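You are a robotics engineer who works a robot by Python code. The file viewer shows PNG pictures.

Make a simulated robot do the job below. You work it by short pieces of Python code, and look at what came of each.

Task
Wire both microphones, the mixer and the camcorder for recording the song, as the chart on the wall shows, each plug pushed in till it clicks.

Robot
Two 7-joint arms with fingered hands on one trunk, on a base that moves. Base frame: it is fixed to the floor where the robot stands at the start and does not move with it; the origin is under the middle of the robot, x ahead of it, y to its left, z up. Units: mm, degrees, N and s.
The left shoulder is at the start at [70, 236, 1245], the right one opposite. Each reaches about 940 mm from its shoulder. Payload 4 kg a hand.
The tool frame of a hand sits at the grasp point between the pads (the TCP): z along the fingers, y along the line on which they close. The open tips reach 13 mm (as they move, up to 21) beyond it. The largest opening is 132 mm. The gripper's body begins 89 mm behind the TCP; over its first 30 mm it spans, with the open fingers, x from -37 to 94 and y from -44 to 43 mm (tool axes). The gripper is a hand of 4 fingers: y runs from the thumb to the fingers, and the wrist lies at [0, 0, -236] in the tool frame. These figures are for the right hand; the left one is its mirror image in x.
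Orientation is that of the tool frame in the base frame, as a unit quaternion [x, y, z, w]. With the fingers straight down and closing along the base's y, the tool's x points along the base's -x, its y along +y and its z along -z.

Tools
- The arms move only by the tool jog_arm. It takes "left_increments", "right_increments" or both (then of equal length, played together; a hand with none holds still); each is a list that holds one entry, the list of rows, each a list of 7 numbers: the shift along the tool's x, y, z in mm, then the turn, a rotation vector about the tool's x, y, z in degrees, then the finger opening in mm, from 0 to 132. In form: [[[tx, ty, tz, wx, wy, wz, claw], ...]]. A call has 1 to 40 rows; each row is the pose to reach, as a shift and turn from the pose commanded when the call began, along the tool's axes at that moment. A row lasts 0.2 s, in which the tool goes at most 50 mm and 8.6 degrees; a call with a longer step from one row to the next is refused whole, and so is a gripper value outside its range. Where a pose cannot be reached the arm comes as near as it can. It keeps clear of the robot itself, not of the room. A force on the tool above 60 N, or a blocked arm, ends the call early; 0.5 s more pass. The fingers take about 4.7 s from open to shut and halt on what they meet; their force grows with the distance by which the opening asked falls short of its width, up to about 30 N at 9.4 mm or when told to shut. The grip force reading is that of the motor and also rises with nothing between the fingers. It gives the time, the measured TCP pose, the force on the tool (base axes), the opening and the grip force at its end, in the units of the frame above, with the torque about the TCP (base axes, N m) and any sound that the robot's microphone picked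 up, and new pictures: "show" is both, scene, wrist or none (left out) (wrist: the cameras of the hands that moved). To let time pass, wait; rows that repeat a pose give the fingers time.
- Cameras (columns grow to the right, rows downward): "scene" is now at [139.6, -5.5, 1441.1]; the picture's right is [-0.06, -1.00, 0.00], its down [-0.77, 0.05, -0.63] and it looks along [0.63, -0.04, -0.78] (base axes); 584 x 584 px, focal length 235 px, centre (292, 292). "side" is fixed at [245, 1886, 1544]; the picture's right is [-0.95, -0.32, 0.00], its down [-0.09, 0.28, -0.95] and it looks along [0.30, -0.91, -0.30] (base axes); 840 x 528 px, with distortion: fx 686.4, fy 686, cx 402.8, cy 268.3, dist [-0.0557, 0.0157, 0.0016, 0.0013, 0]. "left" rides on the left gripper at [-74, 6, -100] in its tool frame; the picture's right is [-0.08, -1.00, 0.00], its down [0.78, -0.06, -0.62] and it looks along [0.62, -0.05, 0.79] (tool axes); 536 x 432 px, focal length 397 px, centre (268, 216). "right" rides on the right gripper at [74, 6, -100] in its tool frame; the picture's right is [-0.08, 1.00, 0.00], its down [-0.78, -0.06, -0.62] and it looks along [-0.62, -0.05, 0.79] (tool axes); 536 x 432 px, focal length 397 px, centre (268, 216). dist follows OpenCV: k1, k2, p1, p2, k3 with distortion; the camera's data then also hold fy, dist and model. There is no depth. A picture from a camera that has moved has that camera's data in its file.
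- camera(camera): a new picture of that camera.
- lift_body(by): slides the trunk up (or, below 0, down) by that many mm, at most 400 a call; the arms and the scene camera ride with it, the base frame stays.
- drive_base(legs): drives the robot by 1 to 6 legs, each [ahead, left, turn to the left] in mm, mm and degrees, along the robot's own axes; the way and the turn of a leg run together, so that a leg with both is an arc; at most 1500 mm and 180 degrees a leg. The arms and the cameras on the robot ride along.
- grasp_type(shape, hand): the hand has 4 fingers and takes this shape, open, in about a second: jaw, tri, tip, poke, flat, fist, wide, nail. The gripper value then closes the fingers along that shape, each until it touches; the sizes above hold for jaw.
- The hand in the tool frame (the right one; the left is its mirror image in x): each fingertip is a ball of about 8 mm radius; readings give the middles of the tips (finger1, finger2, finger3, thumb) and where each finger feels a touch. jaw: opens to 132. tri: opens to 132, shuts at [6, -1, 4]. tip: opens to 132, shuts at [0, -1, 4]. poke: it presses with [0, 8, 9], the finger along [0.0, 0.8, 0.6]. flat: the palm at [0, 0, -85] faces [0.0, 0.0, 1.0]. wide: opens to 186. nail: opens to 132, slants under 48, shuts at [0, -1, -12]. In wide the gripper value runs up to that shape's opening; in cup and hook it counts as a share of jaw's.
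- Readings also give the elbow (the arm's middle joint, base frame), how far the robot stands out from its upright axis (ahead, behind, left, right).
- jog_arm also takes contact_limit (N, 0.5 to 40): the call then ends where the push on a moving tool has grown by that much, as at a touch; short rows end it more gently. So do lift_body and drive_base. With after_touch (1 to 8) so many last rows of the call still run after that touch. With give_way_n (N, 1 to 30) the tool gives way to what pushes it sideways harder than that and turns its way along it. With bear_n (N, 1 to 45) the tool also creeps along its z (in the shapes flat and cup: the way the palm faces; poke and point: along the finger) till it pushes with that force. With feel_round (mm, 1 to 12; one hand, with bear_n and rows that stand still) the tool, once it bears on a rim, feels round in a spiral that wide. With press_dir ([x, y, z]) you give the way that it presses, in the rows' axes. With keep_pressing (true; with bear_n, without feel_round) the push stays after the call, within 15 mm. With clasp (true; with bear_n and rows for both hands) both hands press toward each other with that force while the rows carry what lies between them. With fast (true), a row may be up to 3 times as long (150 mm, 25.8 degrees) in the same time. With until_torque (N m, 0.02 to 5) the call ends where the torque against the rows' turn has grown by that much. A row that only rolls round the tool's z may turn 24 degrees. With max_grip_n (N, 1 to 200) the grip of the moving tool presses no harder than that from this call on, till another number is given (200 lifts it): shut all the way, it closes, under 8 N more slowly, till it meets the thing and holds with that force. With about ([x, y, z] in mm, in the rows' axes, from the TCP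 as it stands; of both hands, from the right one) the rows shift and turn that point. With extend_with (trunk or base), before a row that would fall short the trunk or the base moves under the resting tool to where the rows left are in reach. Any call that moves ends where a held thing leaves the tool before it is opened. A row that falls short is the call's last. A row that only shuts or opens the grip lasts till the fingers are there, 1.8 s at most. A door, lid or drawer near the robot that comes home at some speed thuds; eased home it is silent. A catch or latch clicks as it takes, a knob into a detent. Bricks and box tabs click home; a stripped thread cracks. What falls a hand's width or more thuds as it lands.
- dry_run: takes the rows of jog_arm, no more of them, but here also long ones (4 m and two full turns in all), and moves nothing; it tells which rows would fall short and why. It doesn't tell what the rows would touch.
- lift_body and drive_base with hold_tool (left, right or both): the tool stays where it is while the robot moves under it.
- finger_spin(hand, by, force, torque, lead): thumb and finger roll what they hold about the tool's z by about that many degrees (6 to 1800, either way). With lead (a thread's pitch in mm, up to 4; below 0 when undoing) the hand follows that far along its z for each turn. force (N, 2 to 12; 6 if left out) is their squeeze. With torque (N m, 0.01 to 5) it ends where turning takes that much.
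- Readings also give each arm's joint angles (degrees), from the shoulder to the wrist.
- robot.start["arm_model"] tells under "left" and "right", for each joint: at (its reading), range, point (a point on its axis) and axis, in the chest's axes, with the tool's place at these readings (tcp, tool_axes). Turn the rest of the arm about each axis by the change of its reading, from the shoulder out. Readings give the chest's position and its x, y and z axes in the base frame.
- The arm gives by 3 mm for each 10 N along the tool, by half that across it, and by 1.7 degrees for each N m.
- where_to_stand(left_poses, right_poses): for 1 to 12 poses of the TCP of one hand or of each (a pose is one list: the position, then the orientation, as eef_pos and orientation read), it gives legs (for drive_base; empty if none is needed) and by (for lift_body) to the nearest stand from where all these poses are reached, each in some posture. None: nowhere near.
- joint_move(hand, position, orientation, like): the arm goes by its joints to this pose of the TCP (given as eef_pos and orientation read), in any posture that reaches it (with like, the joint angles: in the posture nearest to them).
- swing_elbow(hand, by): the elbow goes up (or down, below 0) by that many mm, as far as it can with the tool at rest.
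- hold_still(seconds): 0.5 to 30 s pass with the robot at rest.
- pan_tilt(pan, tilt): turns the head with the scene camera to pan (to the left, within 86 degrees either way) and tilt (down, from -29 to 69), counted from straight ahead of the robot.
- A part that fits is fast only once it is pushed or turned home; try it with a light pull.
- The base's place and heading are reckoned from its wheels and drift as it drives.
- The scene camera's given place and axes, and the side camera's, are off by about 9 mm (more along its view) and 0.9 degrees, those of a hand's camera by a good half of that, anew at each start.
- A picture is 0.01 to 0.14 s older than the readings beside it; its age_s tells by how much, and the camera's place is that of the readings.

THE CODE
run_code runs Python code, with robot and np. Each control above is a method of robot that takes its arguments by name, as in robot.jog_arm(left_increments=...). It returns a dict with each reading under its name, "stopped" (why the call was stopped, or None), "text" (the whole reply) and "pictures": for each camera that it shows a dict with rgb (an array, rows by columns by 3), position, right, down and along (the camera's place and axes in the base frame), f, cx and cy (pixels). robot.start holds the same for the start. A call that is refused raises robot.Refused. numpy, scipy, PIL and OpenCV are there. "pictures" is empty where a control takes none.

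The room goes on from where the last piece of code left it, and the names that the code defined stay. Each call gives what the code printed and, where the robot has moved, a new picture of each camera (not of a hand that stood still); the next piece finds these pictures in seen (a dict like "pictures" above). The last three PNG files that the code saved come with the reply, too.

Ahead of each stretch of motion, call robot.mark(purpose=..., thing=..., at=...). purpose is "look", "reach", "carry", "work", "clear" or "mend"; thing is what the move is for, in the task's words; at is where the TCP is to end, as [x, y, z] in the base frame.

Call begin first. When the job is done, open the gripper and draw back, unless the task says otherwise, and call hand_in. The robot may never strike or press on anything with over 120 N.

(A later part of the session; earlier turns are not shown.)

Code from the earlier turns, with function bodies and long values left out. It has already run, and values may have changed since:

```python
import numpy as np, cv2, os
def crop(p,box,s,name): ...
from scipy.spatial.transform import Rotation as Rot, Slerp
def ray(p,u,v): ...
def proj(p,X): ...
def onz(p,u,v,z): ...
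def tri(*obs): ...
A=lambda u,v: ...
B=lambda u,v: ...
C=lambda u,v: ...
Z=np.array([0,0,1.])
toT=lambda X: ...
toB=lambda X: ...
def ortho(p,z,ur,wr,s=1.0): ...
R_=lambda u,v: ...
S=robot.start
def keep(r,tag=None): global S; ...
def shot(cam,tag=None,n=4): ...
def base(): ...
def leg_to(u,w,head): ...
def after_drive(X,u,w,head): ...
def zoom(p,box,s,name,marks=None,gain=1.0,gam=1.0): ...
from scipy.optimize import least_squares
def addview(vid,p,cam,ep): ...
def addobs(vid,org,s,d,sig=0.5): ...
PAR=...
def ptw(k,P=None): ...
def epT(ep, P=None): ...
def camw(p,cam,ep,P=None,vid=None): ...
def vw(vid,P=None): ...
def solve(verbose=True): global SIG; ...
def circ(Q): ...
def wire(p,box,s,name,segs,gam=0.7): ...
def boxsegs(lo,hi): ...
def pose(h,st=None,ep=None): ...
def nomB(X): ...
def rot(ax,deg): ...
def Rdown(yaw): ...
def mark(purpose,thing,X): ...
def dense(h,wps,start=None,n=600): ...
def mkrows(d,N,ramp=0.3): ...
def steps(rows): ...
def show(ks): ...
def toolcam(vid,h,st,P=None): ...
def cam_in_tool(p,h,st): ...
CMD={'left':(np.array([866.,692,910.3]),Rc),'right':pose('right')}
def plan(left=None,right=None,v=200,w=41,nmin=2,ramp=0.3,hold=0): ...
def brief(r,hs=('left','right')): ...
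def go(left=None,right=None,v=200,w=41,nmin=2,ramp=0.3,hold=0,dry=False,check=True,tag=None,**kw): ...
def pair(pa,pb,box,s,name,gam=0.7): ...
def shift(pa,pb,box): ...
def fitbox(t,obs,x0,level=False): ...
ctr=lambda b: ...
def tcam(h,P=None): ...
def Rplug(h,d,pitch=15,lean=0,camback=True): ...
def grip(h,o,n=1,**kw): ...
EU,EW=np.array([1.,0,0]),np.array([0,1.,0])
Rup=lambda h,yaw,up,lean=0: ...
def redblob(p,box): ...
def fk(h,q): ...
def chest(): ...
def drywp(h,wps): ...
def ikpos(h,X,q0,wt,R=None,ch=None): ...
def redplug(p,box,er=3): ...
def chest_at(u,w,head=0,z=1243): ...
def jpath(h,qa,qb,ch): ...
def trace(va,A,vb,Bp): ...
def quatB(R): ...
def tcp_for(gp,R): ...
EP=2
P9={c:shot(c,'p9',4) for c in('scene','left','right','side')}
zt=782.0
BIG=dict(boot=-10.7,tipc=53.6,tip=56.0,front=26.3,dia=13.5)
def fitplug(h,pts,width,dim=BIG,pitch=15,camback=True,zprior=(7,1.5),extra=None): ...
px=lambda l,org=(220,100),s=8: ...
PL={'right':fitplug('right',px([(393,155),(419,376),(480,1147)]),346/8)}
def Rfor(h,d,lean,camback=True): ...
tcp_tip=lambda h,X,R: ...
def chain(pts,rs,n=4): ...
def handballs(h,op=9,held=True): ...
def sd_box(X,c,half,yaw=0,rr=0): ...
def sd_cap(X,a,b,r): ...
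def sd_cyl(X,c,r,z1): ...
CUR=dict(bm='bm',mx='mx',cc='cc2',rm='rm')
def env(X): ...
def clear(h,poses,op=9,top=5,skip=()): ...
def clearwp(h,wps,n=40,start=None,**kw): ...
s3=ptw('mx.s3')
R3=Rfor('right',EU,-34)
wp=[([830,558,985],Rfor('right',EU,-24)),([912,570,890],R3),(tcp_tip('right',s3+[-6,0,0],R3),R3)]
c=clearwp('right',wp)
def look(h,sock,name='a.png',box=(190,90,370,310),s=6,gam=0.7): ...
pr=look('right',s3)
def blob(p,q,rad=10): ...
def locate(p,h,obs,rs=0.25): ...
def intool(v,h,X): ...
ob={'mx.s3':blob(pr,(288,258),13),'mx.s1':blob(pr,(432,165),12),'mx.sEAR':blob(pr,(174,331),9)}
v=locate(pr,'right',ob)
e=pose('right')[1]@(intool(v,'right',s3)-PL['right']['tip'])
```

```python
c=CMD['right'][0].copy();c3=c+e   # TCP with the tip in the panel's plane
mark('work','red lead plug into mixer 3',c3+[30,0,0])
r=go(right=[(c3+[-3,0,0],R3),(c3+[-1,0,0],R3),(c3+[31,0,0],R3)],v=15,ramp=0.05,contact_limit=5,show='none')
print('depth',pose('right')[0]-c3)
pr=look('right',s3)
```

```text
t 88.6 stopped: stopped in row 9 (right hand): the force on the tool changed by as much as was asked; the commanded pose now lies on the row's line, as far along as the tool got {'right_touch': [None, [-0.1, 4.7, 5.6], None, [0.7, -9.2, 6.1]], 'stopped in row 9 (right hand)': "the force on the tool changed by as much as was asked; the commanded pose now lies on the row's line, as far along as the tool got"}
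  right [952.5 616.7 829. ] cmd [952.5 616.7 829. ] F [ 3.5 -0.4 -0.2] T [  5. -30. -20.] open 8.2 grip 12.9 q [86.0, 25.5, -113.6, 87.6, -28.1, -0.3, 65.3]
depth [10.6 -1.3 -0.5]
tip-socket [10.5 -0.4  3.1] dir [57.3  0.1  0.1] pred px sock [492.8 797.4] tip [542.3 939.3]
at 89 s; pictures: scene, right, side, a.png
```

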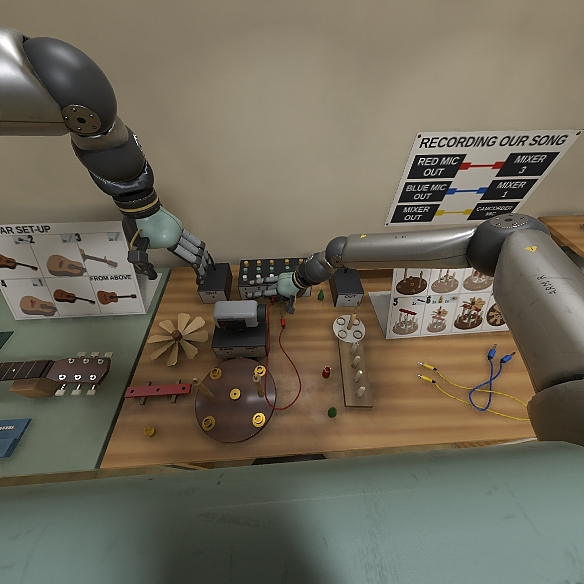

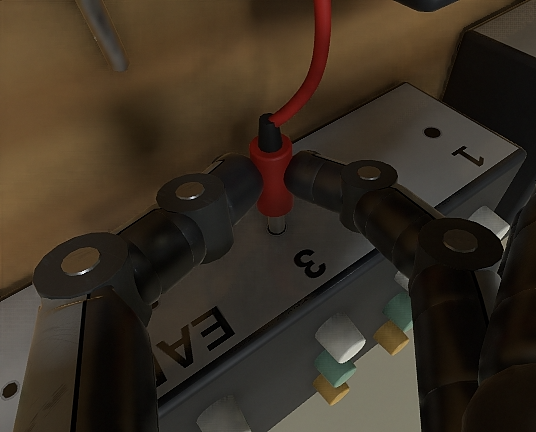

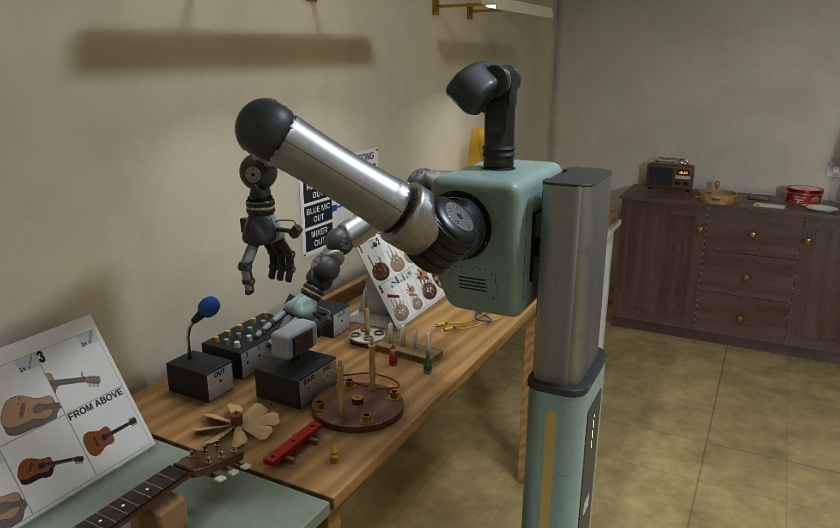

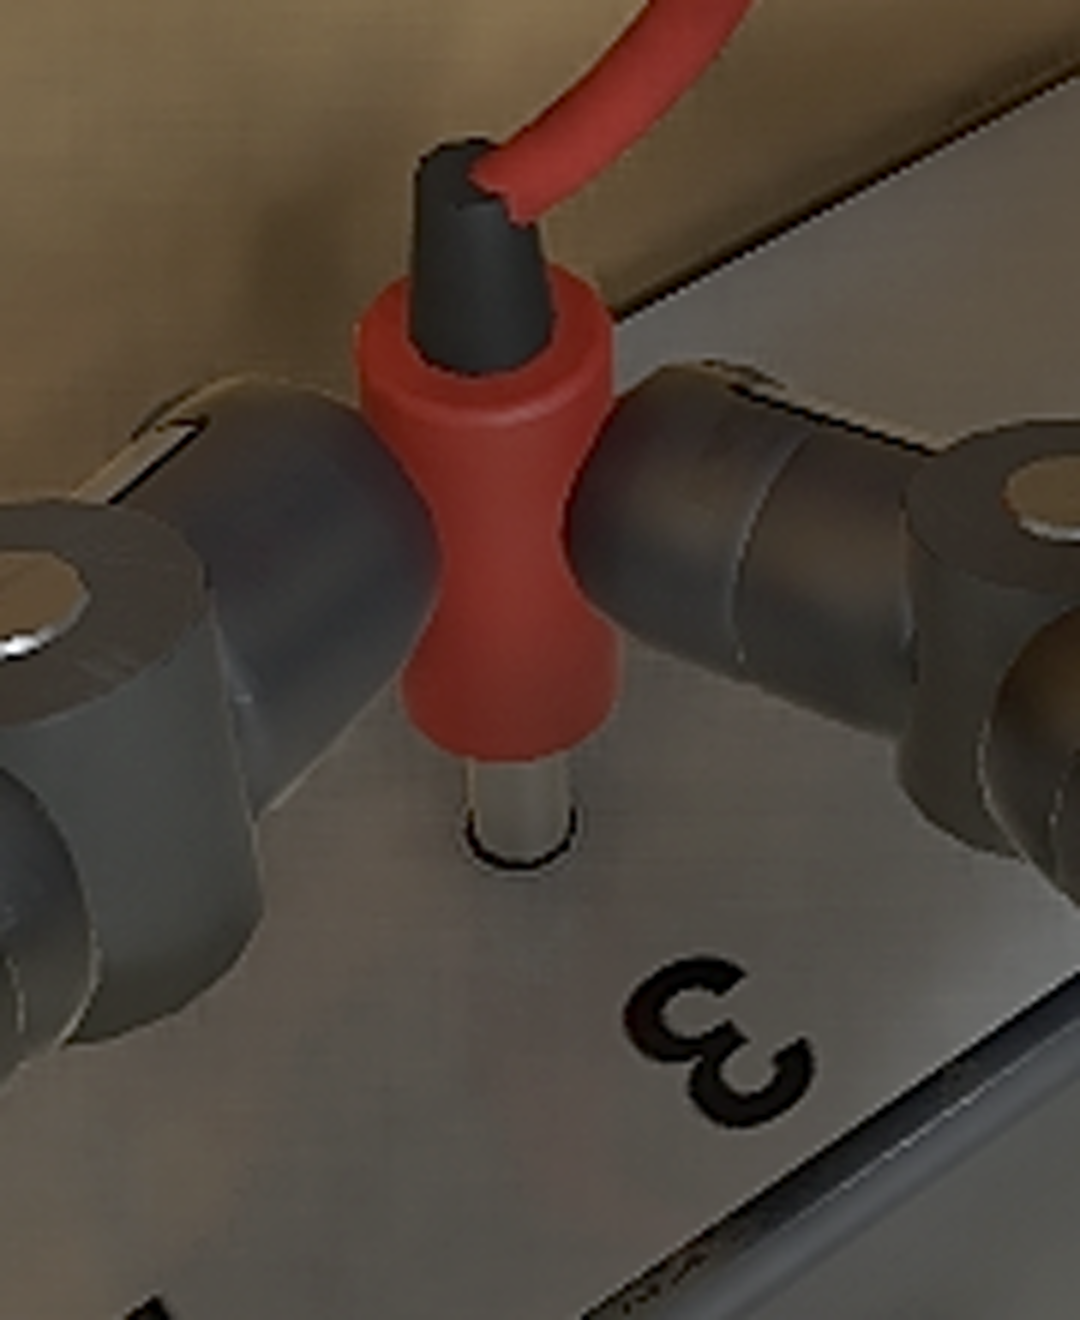

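```python
c=CMD['right'][0].copy()
r=go(right=[(c+[21,0,0],)],v=12,ramp=0.1,contact_limit=24,max_grip_n=28,show='none')
print('depth',pose('right')[0]-c3); print([l for l in r['text'].split('\n') if not l.startswith(('left','right','chest','head','robot','trunk','stands'))])
pr=look('right',s3)
ps=shot('side');print(shift(P9['side'],ps,(203,330,250,378)))
```

```text
t 90.9 stopped: None {'right_touch': [None, [0.6, 4.8, 6.6], None, [1.6, -7.3, 7.2]]}
  right [968.1 616.4 830.5] cmd [973.5 616.7 829. ] F [-7.3 -4.5  6.5] T [-9. 49. 60.] open 8.4 grip 5.5 q [85.7, 23.8, -113.1, 82.7, -28.8, 3.2, 64.0]
depth [26.2 -1.6  1. ]
['clock: 90.9']
tip-socket [26.1 -0.5  4.3] dir [57.3  0.3 -0.3] pred px sock [496.4 648. ] tip [542.3 939.3]
([0.0, 0.09], 0.96)
at 91 s; pictures: scene, right, side, a.png
```

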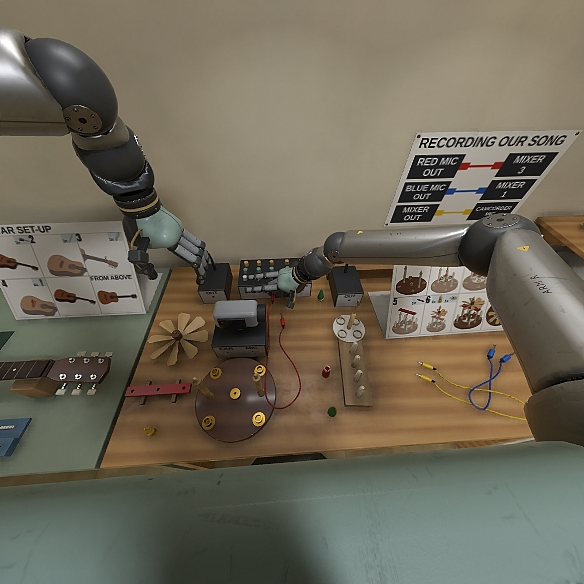

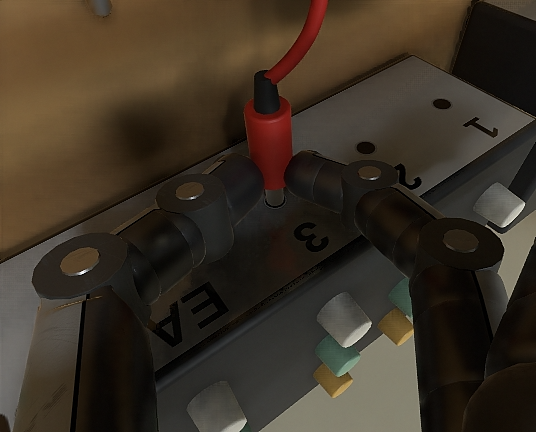

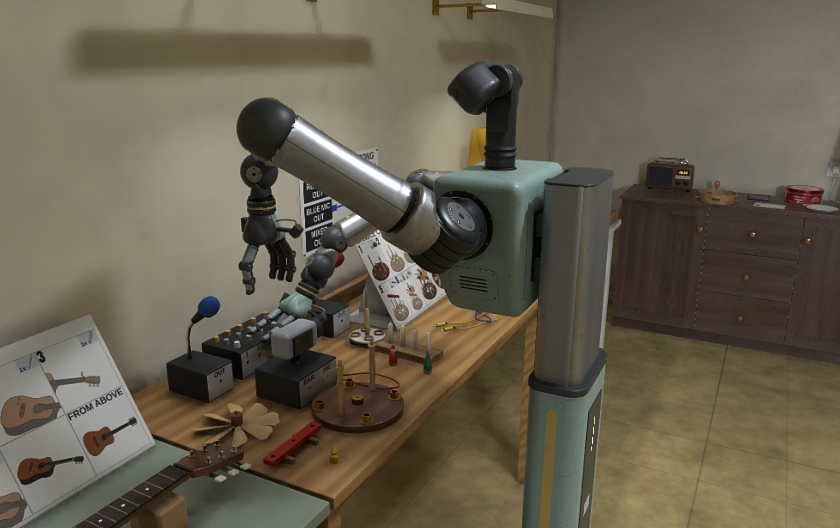

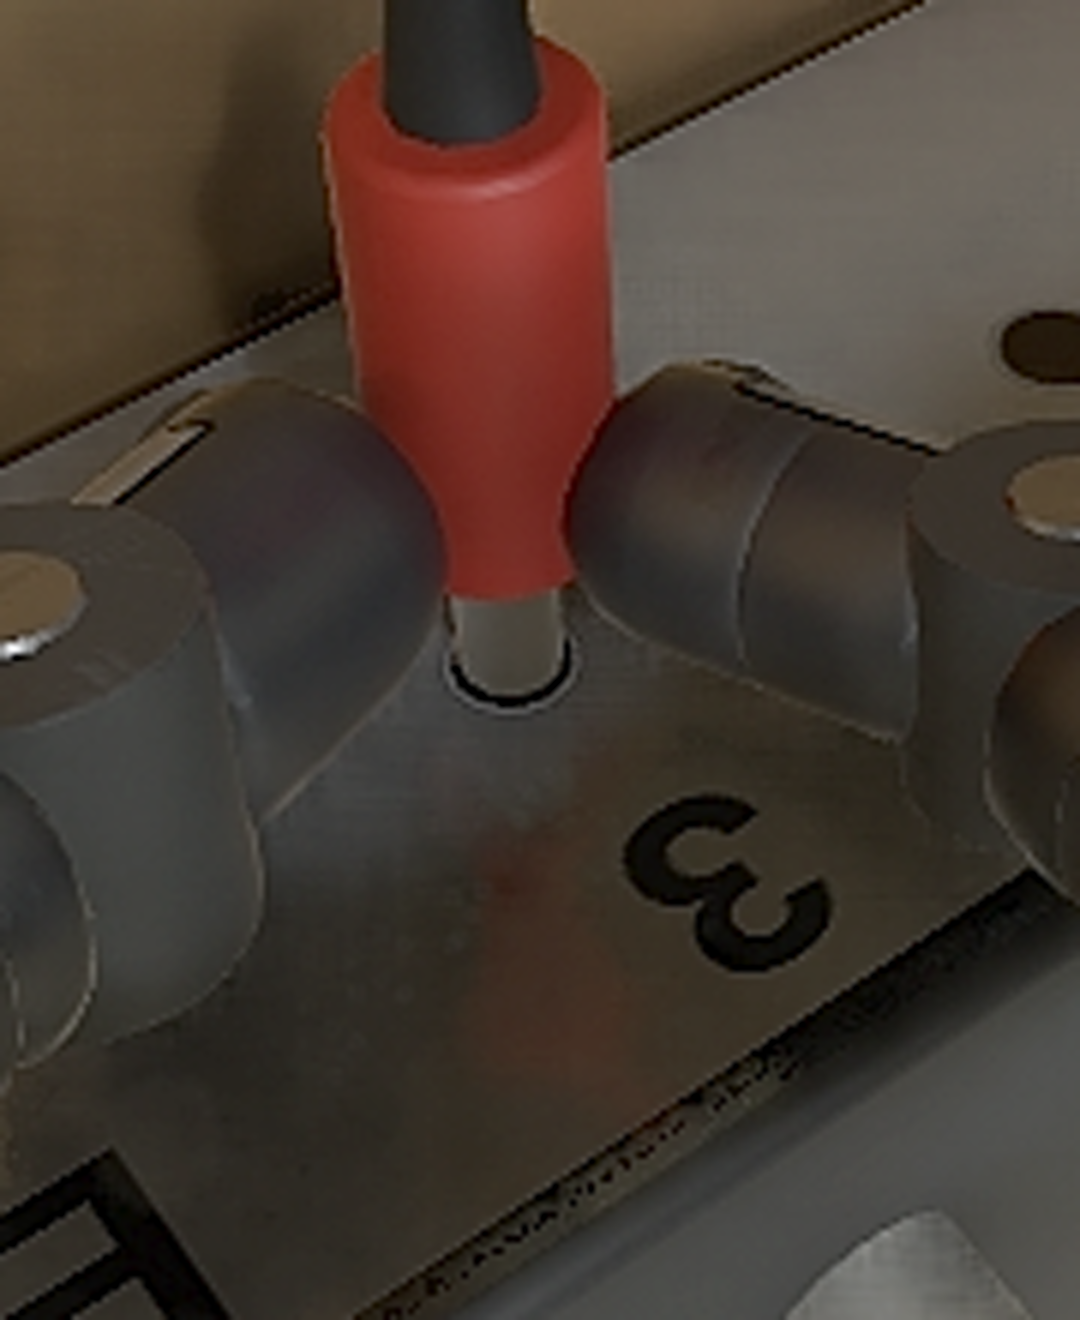

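```python
c=CMD['right'][0].copy();Rr_=CMD['right'][1]
zp=Rr_[:,2]-EU*Rr_[0,2];zp/=np.linalg.norm(zp)
mark('mend','red lead plug in mixer 3',c+[-23,0,0]+3*zp)
r=go(right=[(c+[-3,0,0],None,22)],nmin=3,show='none')
r=go(right=[(c+[-23,0,0]+3*zp,None,22)],v=50,show='none');print(r['right_fingertips'])
pr=look('right',s3)
```

```text
t 93.7 stopped: None {}
  right [968.3 616.4 830.4] cmd [970.5 616.7 829. ] F [ 0.2  0.3 -0.1] T [18. 13.  0.] open 22.0 grip 0.1 q [85.4, 24.3, -112.8, 83.5, -28.3, 2.2, 64.0]
t 94.8 stopped: None {}
  right [949.1 619.7 826.8] cmd [950.5 618.4 826.5] F [-0.5 -0.4  0.3] T [-13.  18.   0.] open 21.7 grip 0.0 q [84.9, 25.8, -112.6, 87.8, -28.2, -1.0, 64.7]
[[23.2, 98.5, -8.6], [0.4, 19.0, 6.0], [-22.8, 99.0, -8.4], [-0.3, -20.6, 3.9]]
tip-socket [7.2 2.5 1. ] dir [57.3 -0.1  0.2] pred px sock [503.3 877.7] tip [542.3 939.3]
at 95 s; pictures: scene, right, side, a.png
```

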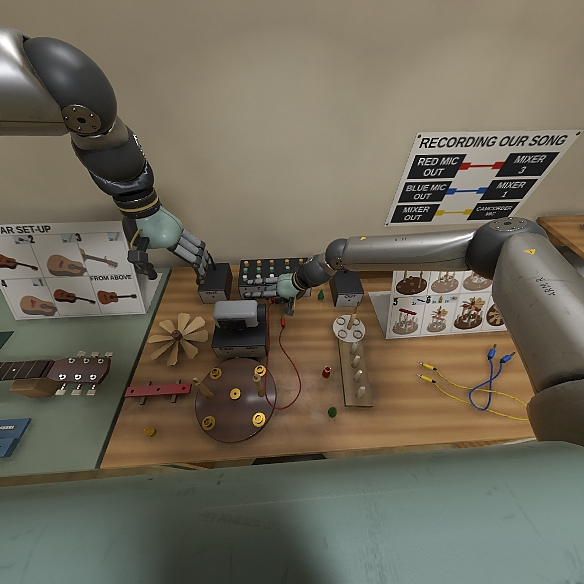

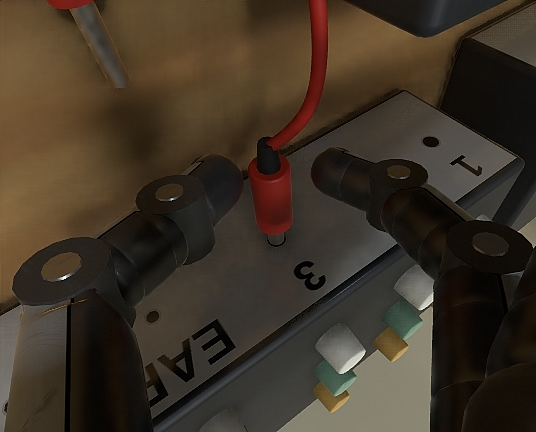

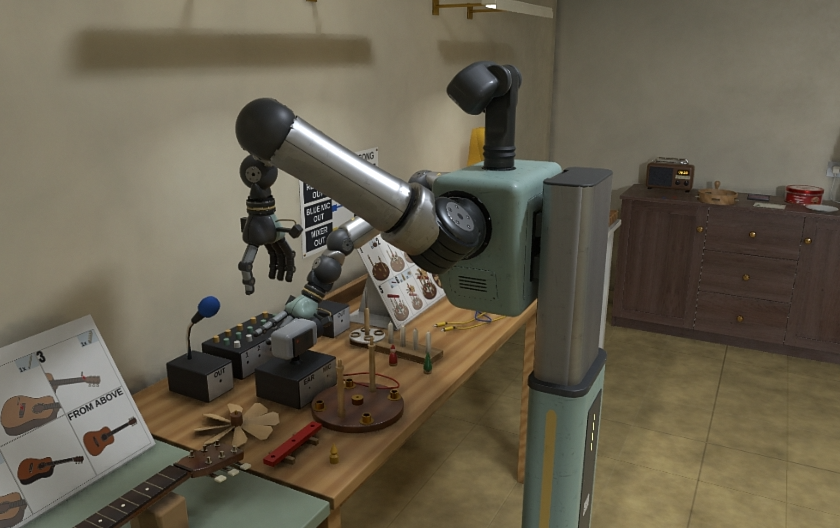

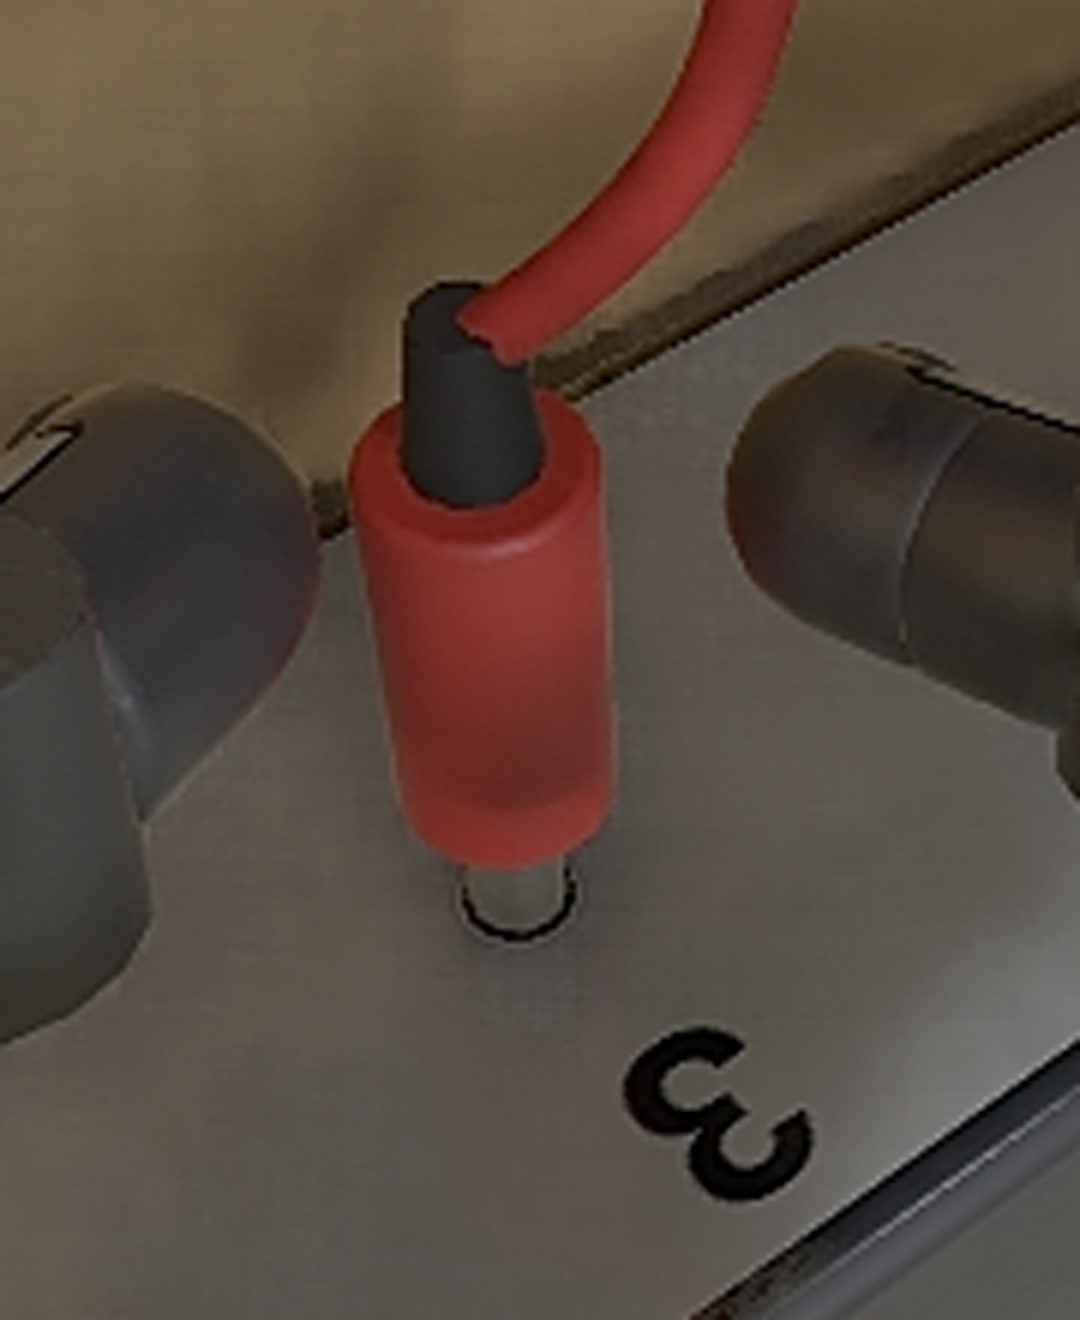

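```python
ob={'mx.s3':np.array([190+518/6,90+896/6]),'mx.s1':blob(pr,(431,142),12),'mx.sEAR':blob(pr,(153,318),9)}
v=locate(pr,'right',ob);st=intool(v,'right',s3);dt=intool(v,'right',s3+[1,0,0])-st
print('socket in tool',st,'axis',np.degrees(np.arcsin(dt[1:])),'axis at x=0',st-dt*st[0]/dt[0])
f=fitplug('right',px([(458,316),(477,473),None],(190,90),6),255/6,zprior=(4,3),extra=lambda o,d:np.cross(st-o,d)/0.4)
print('gap',(st-f['front'])@dt)
```

```text
camera offset [ 1.5  0.9 -2.7  0.1  0.   0.2] +- [0.4 0.1 0.2] res [[-0.7, 0.4], [0.3, -0.2], [0.4, -0.2]]
socket in tool [-34.8  -2.6  12.9] axis [-0.7 14.1] axis at x=0 [ 0.  -2.2  4.1]
rear [ 4.2 -2.1  3.2] pitch,yaw [13.7 -0.5] grip from front 21.9 z at pinch 4.2 res [ 0.7  0.9 -0.9 -1.  -0.8  0.1 -0.3 -0.1 -0.5 -0.5]
gap 13.949071515123887
at 95 s; pictures: none, as the robot has not moved
```

```python
c=CMD['right'][0].copy()
r=go(right=[(c+[1,0,0]-1.0*Rr_[:,1]+0.5*zp,None,0)],nmin=2,hold=5,max_grip_n=30,show='none');print(r['right_fingertips'])
pr=look('right',s3)
```

```text
t 97.1 stopped: None {'right_touch': [None, [0.6, 6.6, 4.7], None, [-0.1, -7.1, 2.5]]}
  right [949.4 619.  825.9] cmd [951.5 617.8 825.5] F [-2.1 -0.4  0.2] T [16. 23.  0.] open 10.9 grip 30.1 q [84.8, 25.7, -112.6, 87.4, -28.2, -0.8, 64.5]
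[[22.8, 82.5, 2.1], [-0.2, 11.5, 4.0], [-22.4, 83.3, 2.6], [-0.4, -13.3, 2.4]]
tip-socket [7.5 1.8 0. ] dir [57.3 -0.1  0.1] pred px sock [511.2 890.5] tip [542.3 939.3]
at 97 s; pictures: scene, right, side, a.png
```

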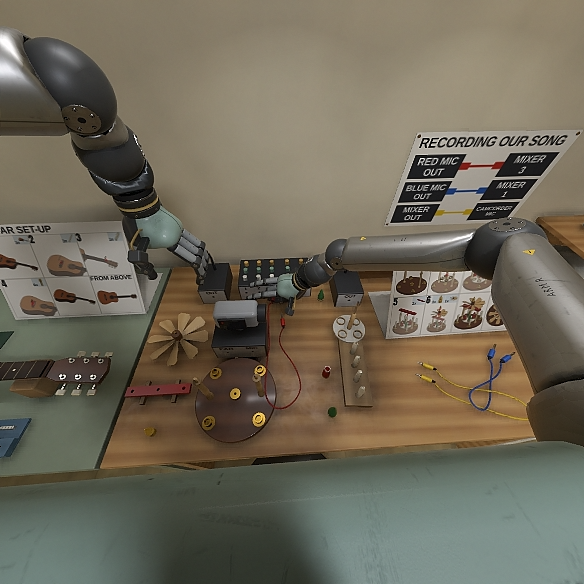

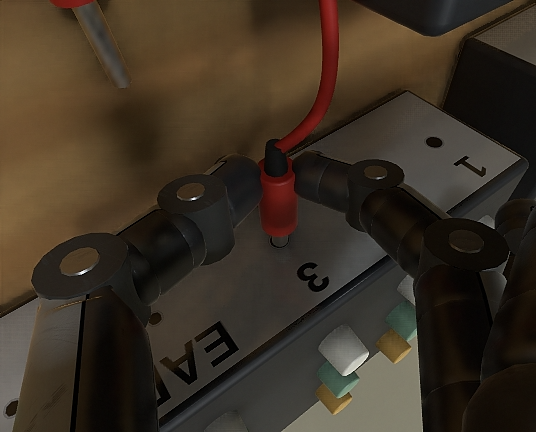

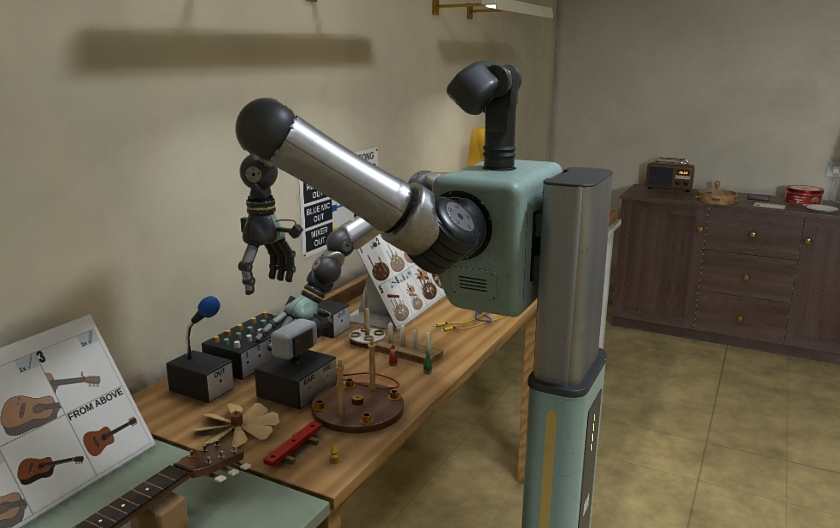

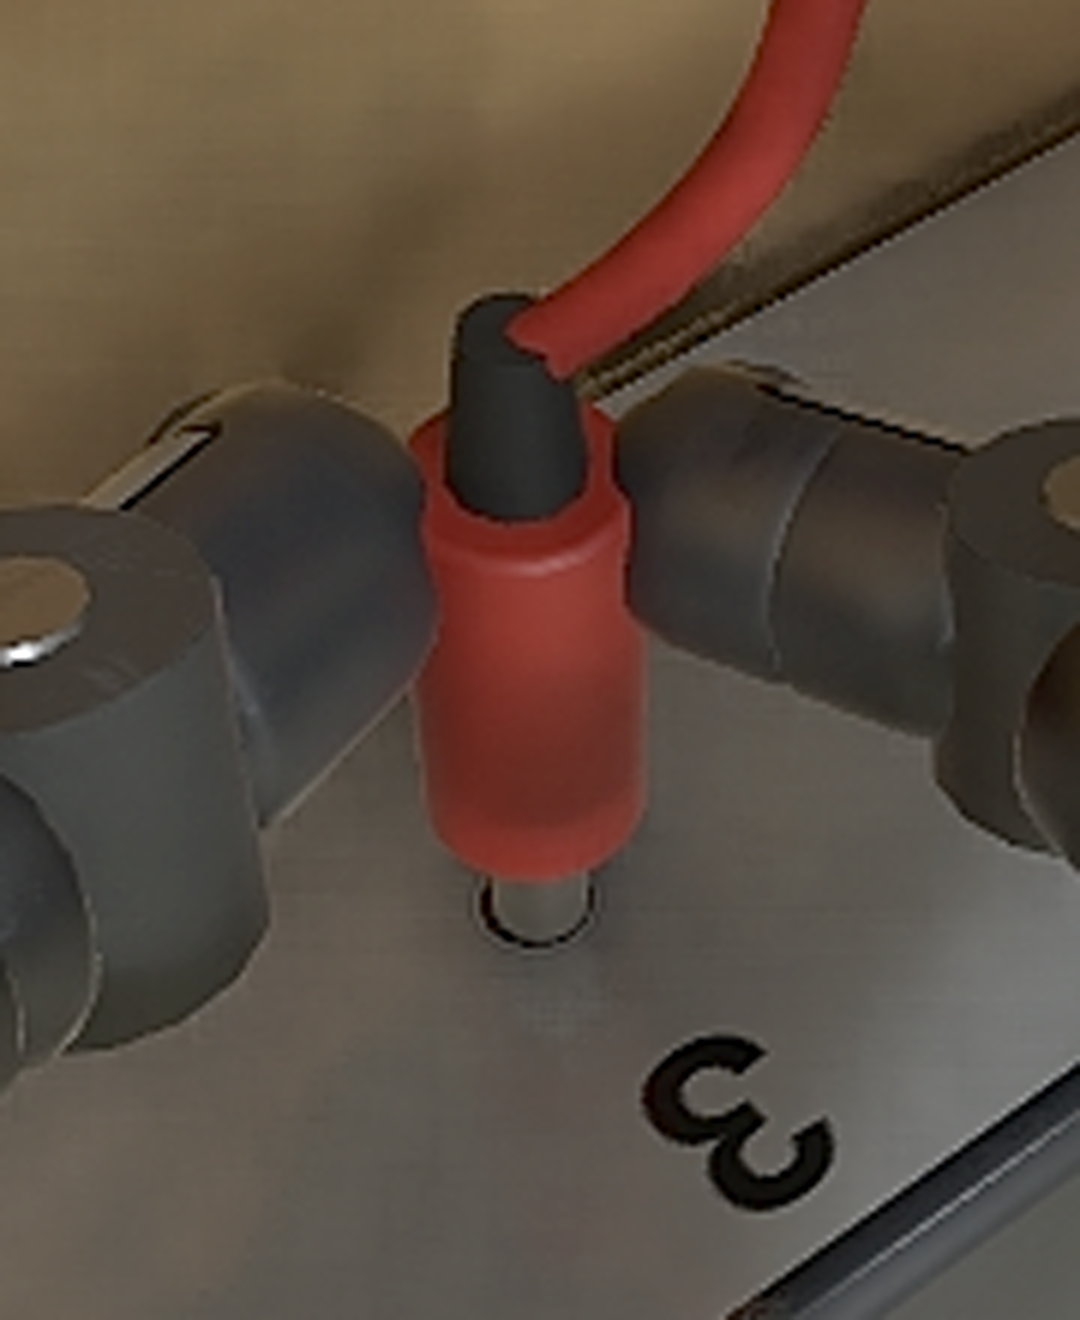

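```python
def other(r): print([l for l in r['text'].split('\n') if not l.startswith(('left','right','chest','head','robot','trunk','stands','clock'))])
c=CMD['right'][0].copy();m0=pose('right')[0]
mark('work','red lead plug into mixer 3',c+[14,0,0])
r=go(right=[(c+[18,0,0],)],v=12,ramp=0.1,hold=2,contact_limit=22,show='none');other(r)
print('went',pose('right')[0]-m0)
pr=look('right',s3)
ps=shot('side');print(shift(P9['side'],ps,(203,330,250,378)))
```

```text
t 99.5 stopped: None {'right_touch': [None, [0.5, 7.9, 3.7], None, [0.2, -6.9, 2.7]], 'heard': 'snap'}
  right [963.8 618.3 824.7] cmd [969.5 617.8 825.5] F [-10.6  -2.1   0.6] T [ 3. 41.  0.] open 10.9 grip 29.6 q [84.4, 24.2, -112.2, 83.5, -28.7, 1.9, 63.5]
['heard: snap']
went [14.4 -0.7 -1.2]
tip-socket [21.9  1.4 -1.4] dir [57.3  0.2 -0.2] pred px sock [516.2 774. ] tip [542.3 939.3]
([-0.0, 0.07], 0.96)
at 100 s; pictures: scene, right, side, a.png
```

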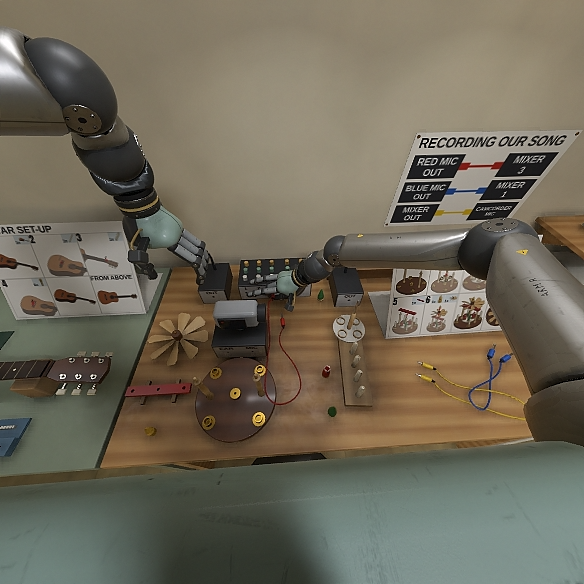

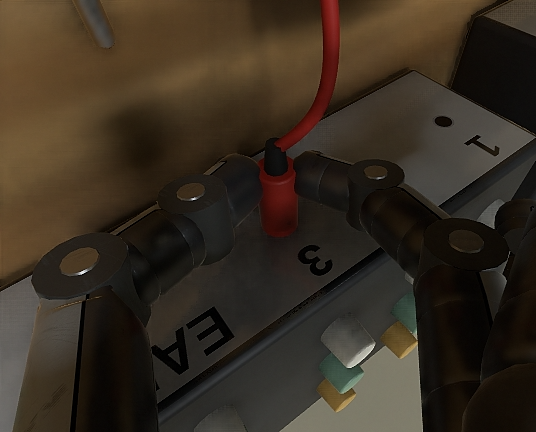

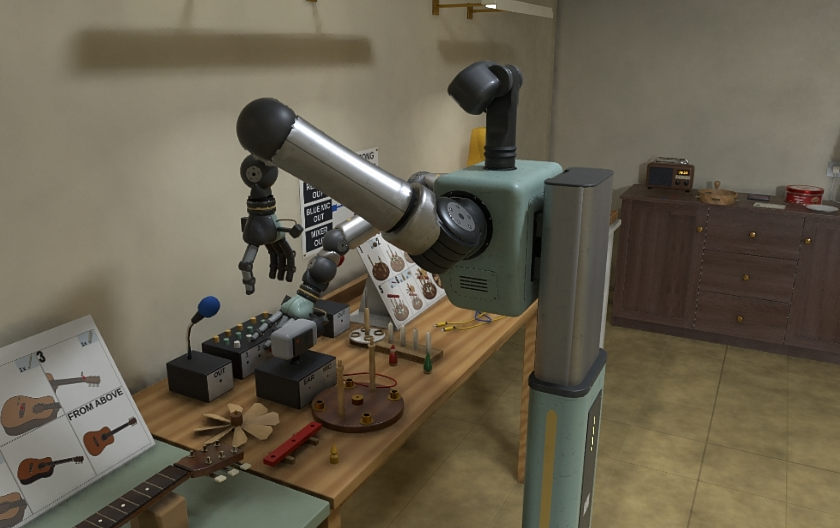

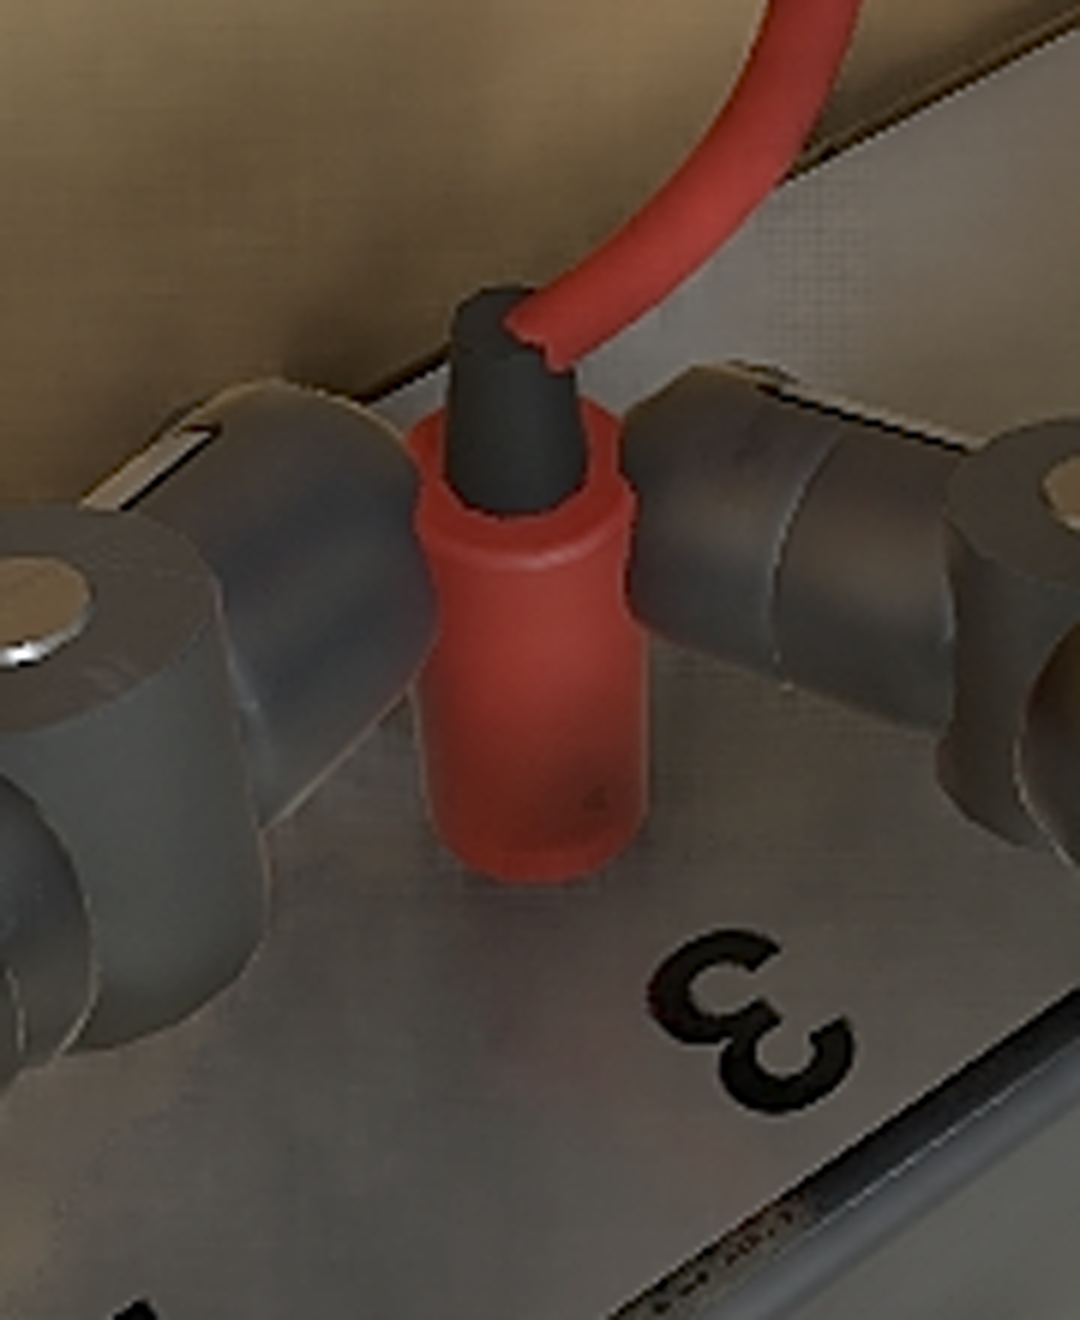

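```python
_env=env;PLUGS=[]
def env(X):
    E=_env(X)
    for k in PLUGS: s=ptw(k);E['plug '+k]=sd_cap(X,s,s-[34,0,0],7)
    return E
PLUGS.append('mx.s3')
def ins_poses(h,s,pitch,lean,cb=True,g=17,pin=30,ds=(-4,10,20,30),du=0):
    R=Rplug(h,EU,pitch,lean,cb);return [(s+[du+d-pin-g,0,0]-R@np.array([0,-1,5.5]),R) for d in ds]
s1=ptw('mx.s1');srm=ptw('rm.s');sbm=ptw('bm.s')
def best(h,s,cb,pitches,leans,n=4,**k):
    L=[(clear(h,ins_poses(h,s,p,l,cb,**k),op=16,top=3),p,l) for p in pitches for l in leans];L.sort(key=lambda x:(-x[0][0][0],-x[0][1][0]))
    for x in L[:n]: print('  pitch',x[1],'lean',x[2],x[0])
print('R mx1');best('right',s1,True,range(-20,21,5),range(-60,-19,5),g=20)
print('L mx1 cam front');best('left',s1,False,range(-10,31,5),range(-50,-19,5),g=20)
print('L mx1');best('left',s1,True,range(-20,21,5),range(0,61,5),g=20)
m0=PAR['mx'].copy()
for dx in(20,30):
    PAR['mx']=m0+[dx,0,0];print('R mx1 moved',dx);best('right',ptw('mx.s1'),True,range(-10,21,5),range(-50,-19,5),g=20)
PAR['mx']=m0
print('R bm');best('right',sbm,True,range(-10,31,5),range(-40,16,5),g=20)
print('L bm');best('left',sbm,True,range(-10,31,5),range(0,50,5),g=20)
print('L rm');best('left',srm,True,range(-10,31,5),range(10,61,5),g=20,n=8)
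```

```text
R mx1
  pitch -5 lean -50 [(0.1, 'mx', 'thumb', 3), (1.5, 'knobs', 'palm', 3), (1.6, 'lens', 'cam', 0)]
  pitch 20 lean -55 [(-1.3, 'cc', 'thumb', 0), (0.6, 'cambody', 'cam', 3), (1.0, 'lens', 'palm', 0)]
  pitch -10 lean -30 [(-2.2, 'lens', 'cam', 0), (-2.1, 'cambody', 'cam', 0), (-2.0, 'mx', 'thumb', 3)]
  pitch 0 lean -55 [(-2.5, 'plug mx.s3', 'thumb', 2), (-1.0, 'mx', 'palm', 3), (1.3, 'lens', 'cam', 0)]
L mx1 cam front
  pitch 5 lean -35 [(10.7, 'mx', 'thumb', 3), (11.5, 'plug mx.s3', 'thumb', 3), (15.4, 'bm', 'side+1', 2)]
  pitch 5 lean -30 [(9.3, 'bm', 'side+1', 2), (10.5, 'cc', 'side-1', 0), (10.7, 'mx', 'thumb', 3)]
  pitch 0 lean -35 [(7.3, 'mx', 'thumb', 3), (11.6, 'plug mx.s3', 'thumb', 2), (13.9, 'bm', 'side+1', 2)]
  pitch 10 lean -40 [(7.3, 'plug mx.s3', 'thumb', 3), (9.4, 'lens', 'palm', 0), (11.4, 'mx', 'thumb', 3)]
L mx1
  pitch 10 lean 55 [(3.2, 'cambody', 'cam', 0), (4.0, 'bm', 'palm', 3), (8.5, 'cc', 'thumb', 0)]
  pitch 5 lean 50 [(0.0, 'bm', 'thumb', 3), (2.3, 'cambody', 'cam', 0), (10.9, 'mx', 'thumb', 3)]
  pitch 15 lean 55 [(-0.9, 'cambody', 'cam', 0), (1.7, 'cc', 'thumb', 0), (9.2, 'bm', 'thumb', 3)]
  pitch 5 lean 55 [(-1.4, 'bm', 'palm', 3), (8.8, 'cambody', 'cam', 0), (10.9, 'mx', 'thumb', 3)]
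R mx1 moved 20
  pitch -5 lean -30 [(2.6, 'mx', 'thumb', 3), (5.1, 'cambody', 'cam', 0), (5.9, 'bm', 'side-1', 1)]
  pitch 0 lean -50 [(2.2, 'plug mx.s3', 'thumb', 2), (4.1, 'lens', 'cam', 0), (7.3, 'mx', 'thumb', 3)]
  pitch -5 lean -35 [(1.6, 'mx', 'thumb', 3), (6.7, 'lens', 'cam', 0), (9.0, 'cambody', 'cam', 0)]
  pitch -5 lean -40 [(1.3, 'mx', 'thumb', 3), (7.2, 'plug mx.s3', 'thumb', 2), (8.1, 'lens', 'cam', 0)]
R mx1 moved 30
  pitch 0 lean -40 [(6.9, 'lens', 'cam', 0), (7.1, 'plug mx.s3', 'thumb', 2), (7.3, 'mx', 'thumb', 3)]
  pitch 0 lean -35 [(6.4, 'lens', 'cam', 0), (6.9, 'cambody', 'cam', 0), (7.3, 'mx', 'thumb', 3)]
  pitch 0 lean -30 [(4.0, 'cambody', 'cam', 0), (6.8, 'lens', 'cam', 0), (7.3, 'mx', 'thumb', 3)]
  pitch 0 lean -45 [(3.8, 'plug mx.s3', 'thumb', 2), (7.3, 'mx', 'thumb', 3), (8.9, 'lens', 'cam', 0)]
R bm
  pitch 5 lean -15 [(6.1, 'cc', 'thumb', 0), (9.1, 'bmball', 'wrist', 3), (10.6, 'bm', 'thumb', 3)]
  pitch 5 lean -20 [(4.9, 'cambody', 'cam', 0), (5.1, 'cc', 'thumb', 0), (10.6, 'bm', 'thumb', 3)]
  pitch 10 lean -5 [(3.5, 'cc', 'thumb', 0), (8.6, 'bmball', 'wrist', 3), (10.2, 'fan', 'side+1', 0)]
  pitch 10 lean -10 [(2.5, 'cc', 'thumb', 0), (10.2, 'cambody', 'palm', 0), (11.3, 'bm', 'thumb', 3)]
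L bm
  pitch -5 lean 25 [(3.1, 'cc', 'side+1', 0), (4.3, 'fan', 'thumb', 0), (5.6, 'bm', 'thumb', 3)]
  pitch -10 lean 25 [(2.8, 'bm', 'thumb', 3), (4.9, 'fan', 'thumb', 0), (5.0, 'cc', 'side+1', 0)]
  pitch -10 lean 30 [(2.6, 'fan', 'thumb', 0), (3.1, 'bm', 'thumb', 3), (11.2, 'mx', 'side-1', 3)]
  pitch -5 lean 30 [(2.0, 'fan', 'thumb', 0), (5.9, 'bm', 'thumb', 3), (9.5, 'cc', 'side+1', 0)]
L rm
  pitch -10 lean 20 [(-5.5, 'disc', 'thumb', 0), (-5.1, 'needle', 'cam', 1), (-4.1, 'sign', 'side+1', 0)]
  pitch -5 lean 25 [(-6.9, 'disc', 'thumb', 0), (0.1, 'sign', 'side+1', 0), (3.0, 'needle', 'cam', 2)]
  pitch -10 lean 25 [(-6.9, 'disc', 'thumb', 0), (-1.0, 'sign', 'side+1', 0), (2.4, 'rm', 'thumb', 3)]
  pitch 0 lean 25 [(-6.9, 'disc', 'thumb', 0), (-1.3, 'sign', 'side+1', 0), (0.2, 'needle', 'cam', 3)]
  pitch 5 lean 25 [(-6.9, 'disc', 'thumb', 0), (-3.6, 'needle', 'palm', 0), (-3.5, 'sign', 'side+1', 0)]
  pitch -5 lean 20 [(-7.0, 'needle', 'cam', 2), (-6.3, 'sign', 'side+1', 0), (-5.5, 'disc', 'thumb', 0)]
  pitch 5 lean 10 [(-8.0, 'needle', 'cam', 3), (-2.5, 'disc', 'thumb', 0), (-1.8, 'sign', 'side+1', 0)]
  pitch -10 lean 30 [(-8.3, 'disc', 'thumb', 0), (2.3, 'sign', 'side+1', 0), (2.7, 'rm', 'thumb', 3)]
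at 100 s; pictures: none, as the robot has not moved
```

```python
c=tcam('right')
def onx(q,x): o,d=ray(c,*q);return o+d*(x-o[0])/d[0]
for n,q,x,e in(('tDIP',(190,191),11,(158,196)),('tPIP',(78,261),12,(33,268)),('fDIP',(376,172),10,(404,174)),('fPIP',(465,241),11,(508,245))):
    print(n,onx(q,x),'r',np.linalg.norm(onx(q,x)-onx(e,x-1)).round(1))
R1=lambda a,b:(vw('right1'),210+a/5,110+b/5);L2=lambda a,b:(vw('left2'),a/2.5,b/2.5);R9=lambda a,b:(vw('right9'),a/2.5,b/2.5);SD=lambda a,b:(vw('side'),290+a/7,270+b/7)
print('ring BL',tri(R1(405,429),L2(631,806),R9(135,108),SD(458,450)),'ring FL',tri(R1(416,249),L2(526,796)),'ring BR',tri(R1(198,430),L2(618,866)))
for z in(18,20,22,24,26):
    Q=[onz(*R1(*q),zt+z) for q in[(76,320),(532,320),(300,126),(250,506),(370,503)]]+[onz(*L2(*q),zt+z) for q in[(468,815),(682,825),(570,750),(620,887)]]+[onz(*R9(*q),zt+z) for q in[(208,60),(120,160)]]+[onz(*SD(*q),zt+z) for q in[(414,458),(667,458),(520,510)]]
    cc_,rr_=circ(Q);print(z,cc_,rr_,np.std(np.linalg.norm(np.array(Q)[:,:2]-cc_,axis=1)))
print('spindle top',tri(R1(305,548),L2(562,984),SD(537,268)),ptw('needle'),ptw('tree2'),ptw('signBL'),ptw('signTL'),ptw('redball'),srm)
L6=lambda a,b:(vw('left6'),a/2.8,b/2.8);L9=lambda a,b:(vw('left9'),a/2.5,b/2.5)
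for a,b in(((818,489),(748,207)),((812,515),(740,237)),((840,559),(777,285)),((868,560),(805,284)),((924,566),(857,300)),((987,604),(920,339)),((810,353),(745,40)),((803,448),(733,148))): print('fan',*tri(L6(*a),L9(*b)))
```

```text
tDIP [ 11.  -23.2 -17. ] r 9.2
tPIP [ 12.  -44.  -43.5] r 10.7
fDIP [ 10.   28.1 -12.3] r 7.7
fPIP [ 11.   40.3 -43.4] r 8.8
ring BL (array([864. , 403.9, 807. ]), array([0.3, 0.5, 0.7, 0.4])) ring FL (array([817.3, 408.6, 807.4]), array([0.2, 0.2])) ring BR (array([860.1, 357.7, 807.2]), array([0.4, 0.4]))
18 [840.  381.2] 51.10712552500518 1.6658543542198407
20 [838.9 382.9] 51.02125588332605 1.5929272098702656
22 [837.7 384.6] 50.99773572764347 2.2044305133857307
24 [836.5 386.5] 51.03618555961118 3.1244457985289116
26 [835.2 388.4] 51.13658034612923 4.158247194666904
spindle top (array([839.1, 383. , 881. ]), array([0.8, 0.9, 1.2])) [836.1 384.4 944.1] [976.1 452.3 837.3] [804.  270.5 783.4] [ 953.7  274.2 1046.8] [ 948.8  365.3 1004.6] [935.5 364.5 819.9]
fan [886.2 846.  787.1] [0.1 0.1]
fan [898.  844.5 789.4] [0.4 0.4]
fan [913.2 859.9 798.8] [1.3 1.3]
fan [910.4 871.1 802. ] [1. 1.]
fan [921.9 898.4 786.8] [0. 0.]
fan [932.8 927.2 796.9] [0.5 0.5]
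fan [825.2 835.7 786.1] [0.6 0.6]
fan [860.3 836.  799. ] [0.1 0.1]
at 100 s; pictures: none, as the robot has not moved
```

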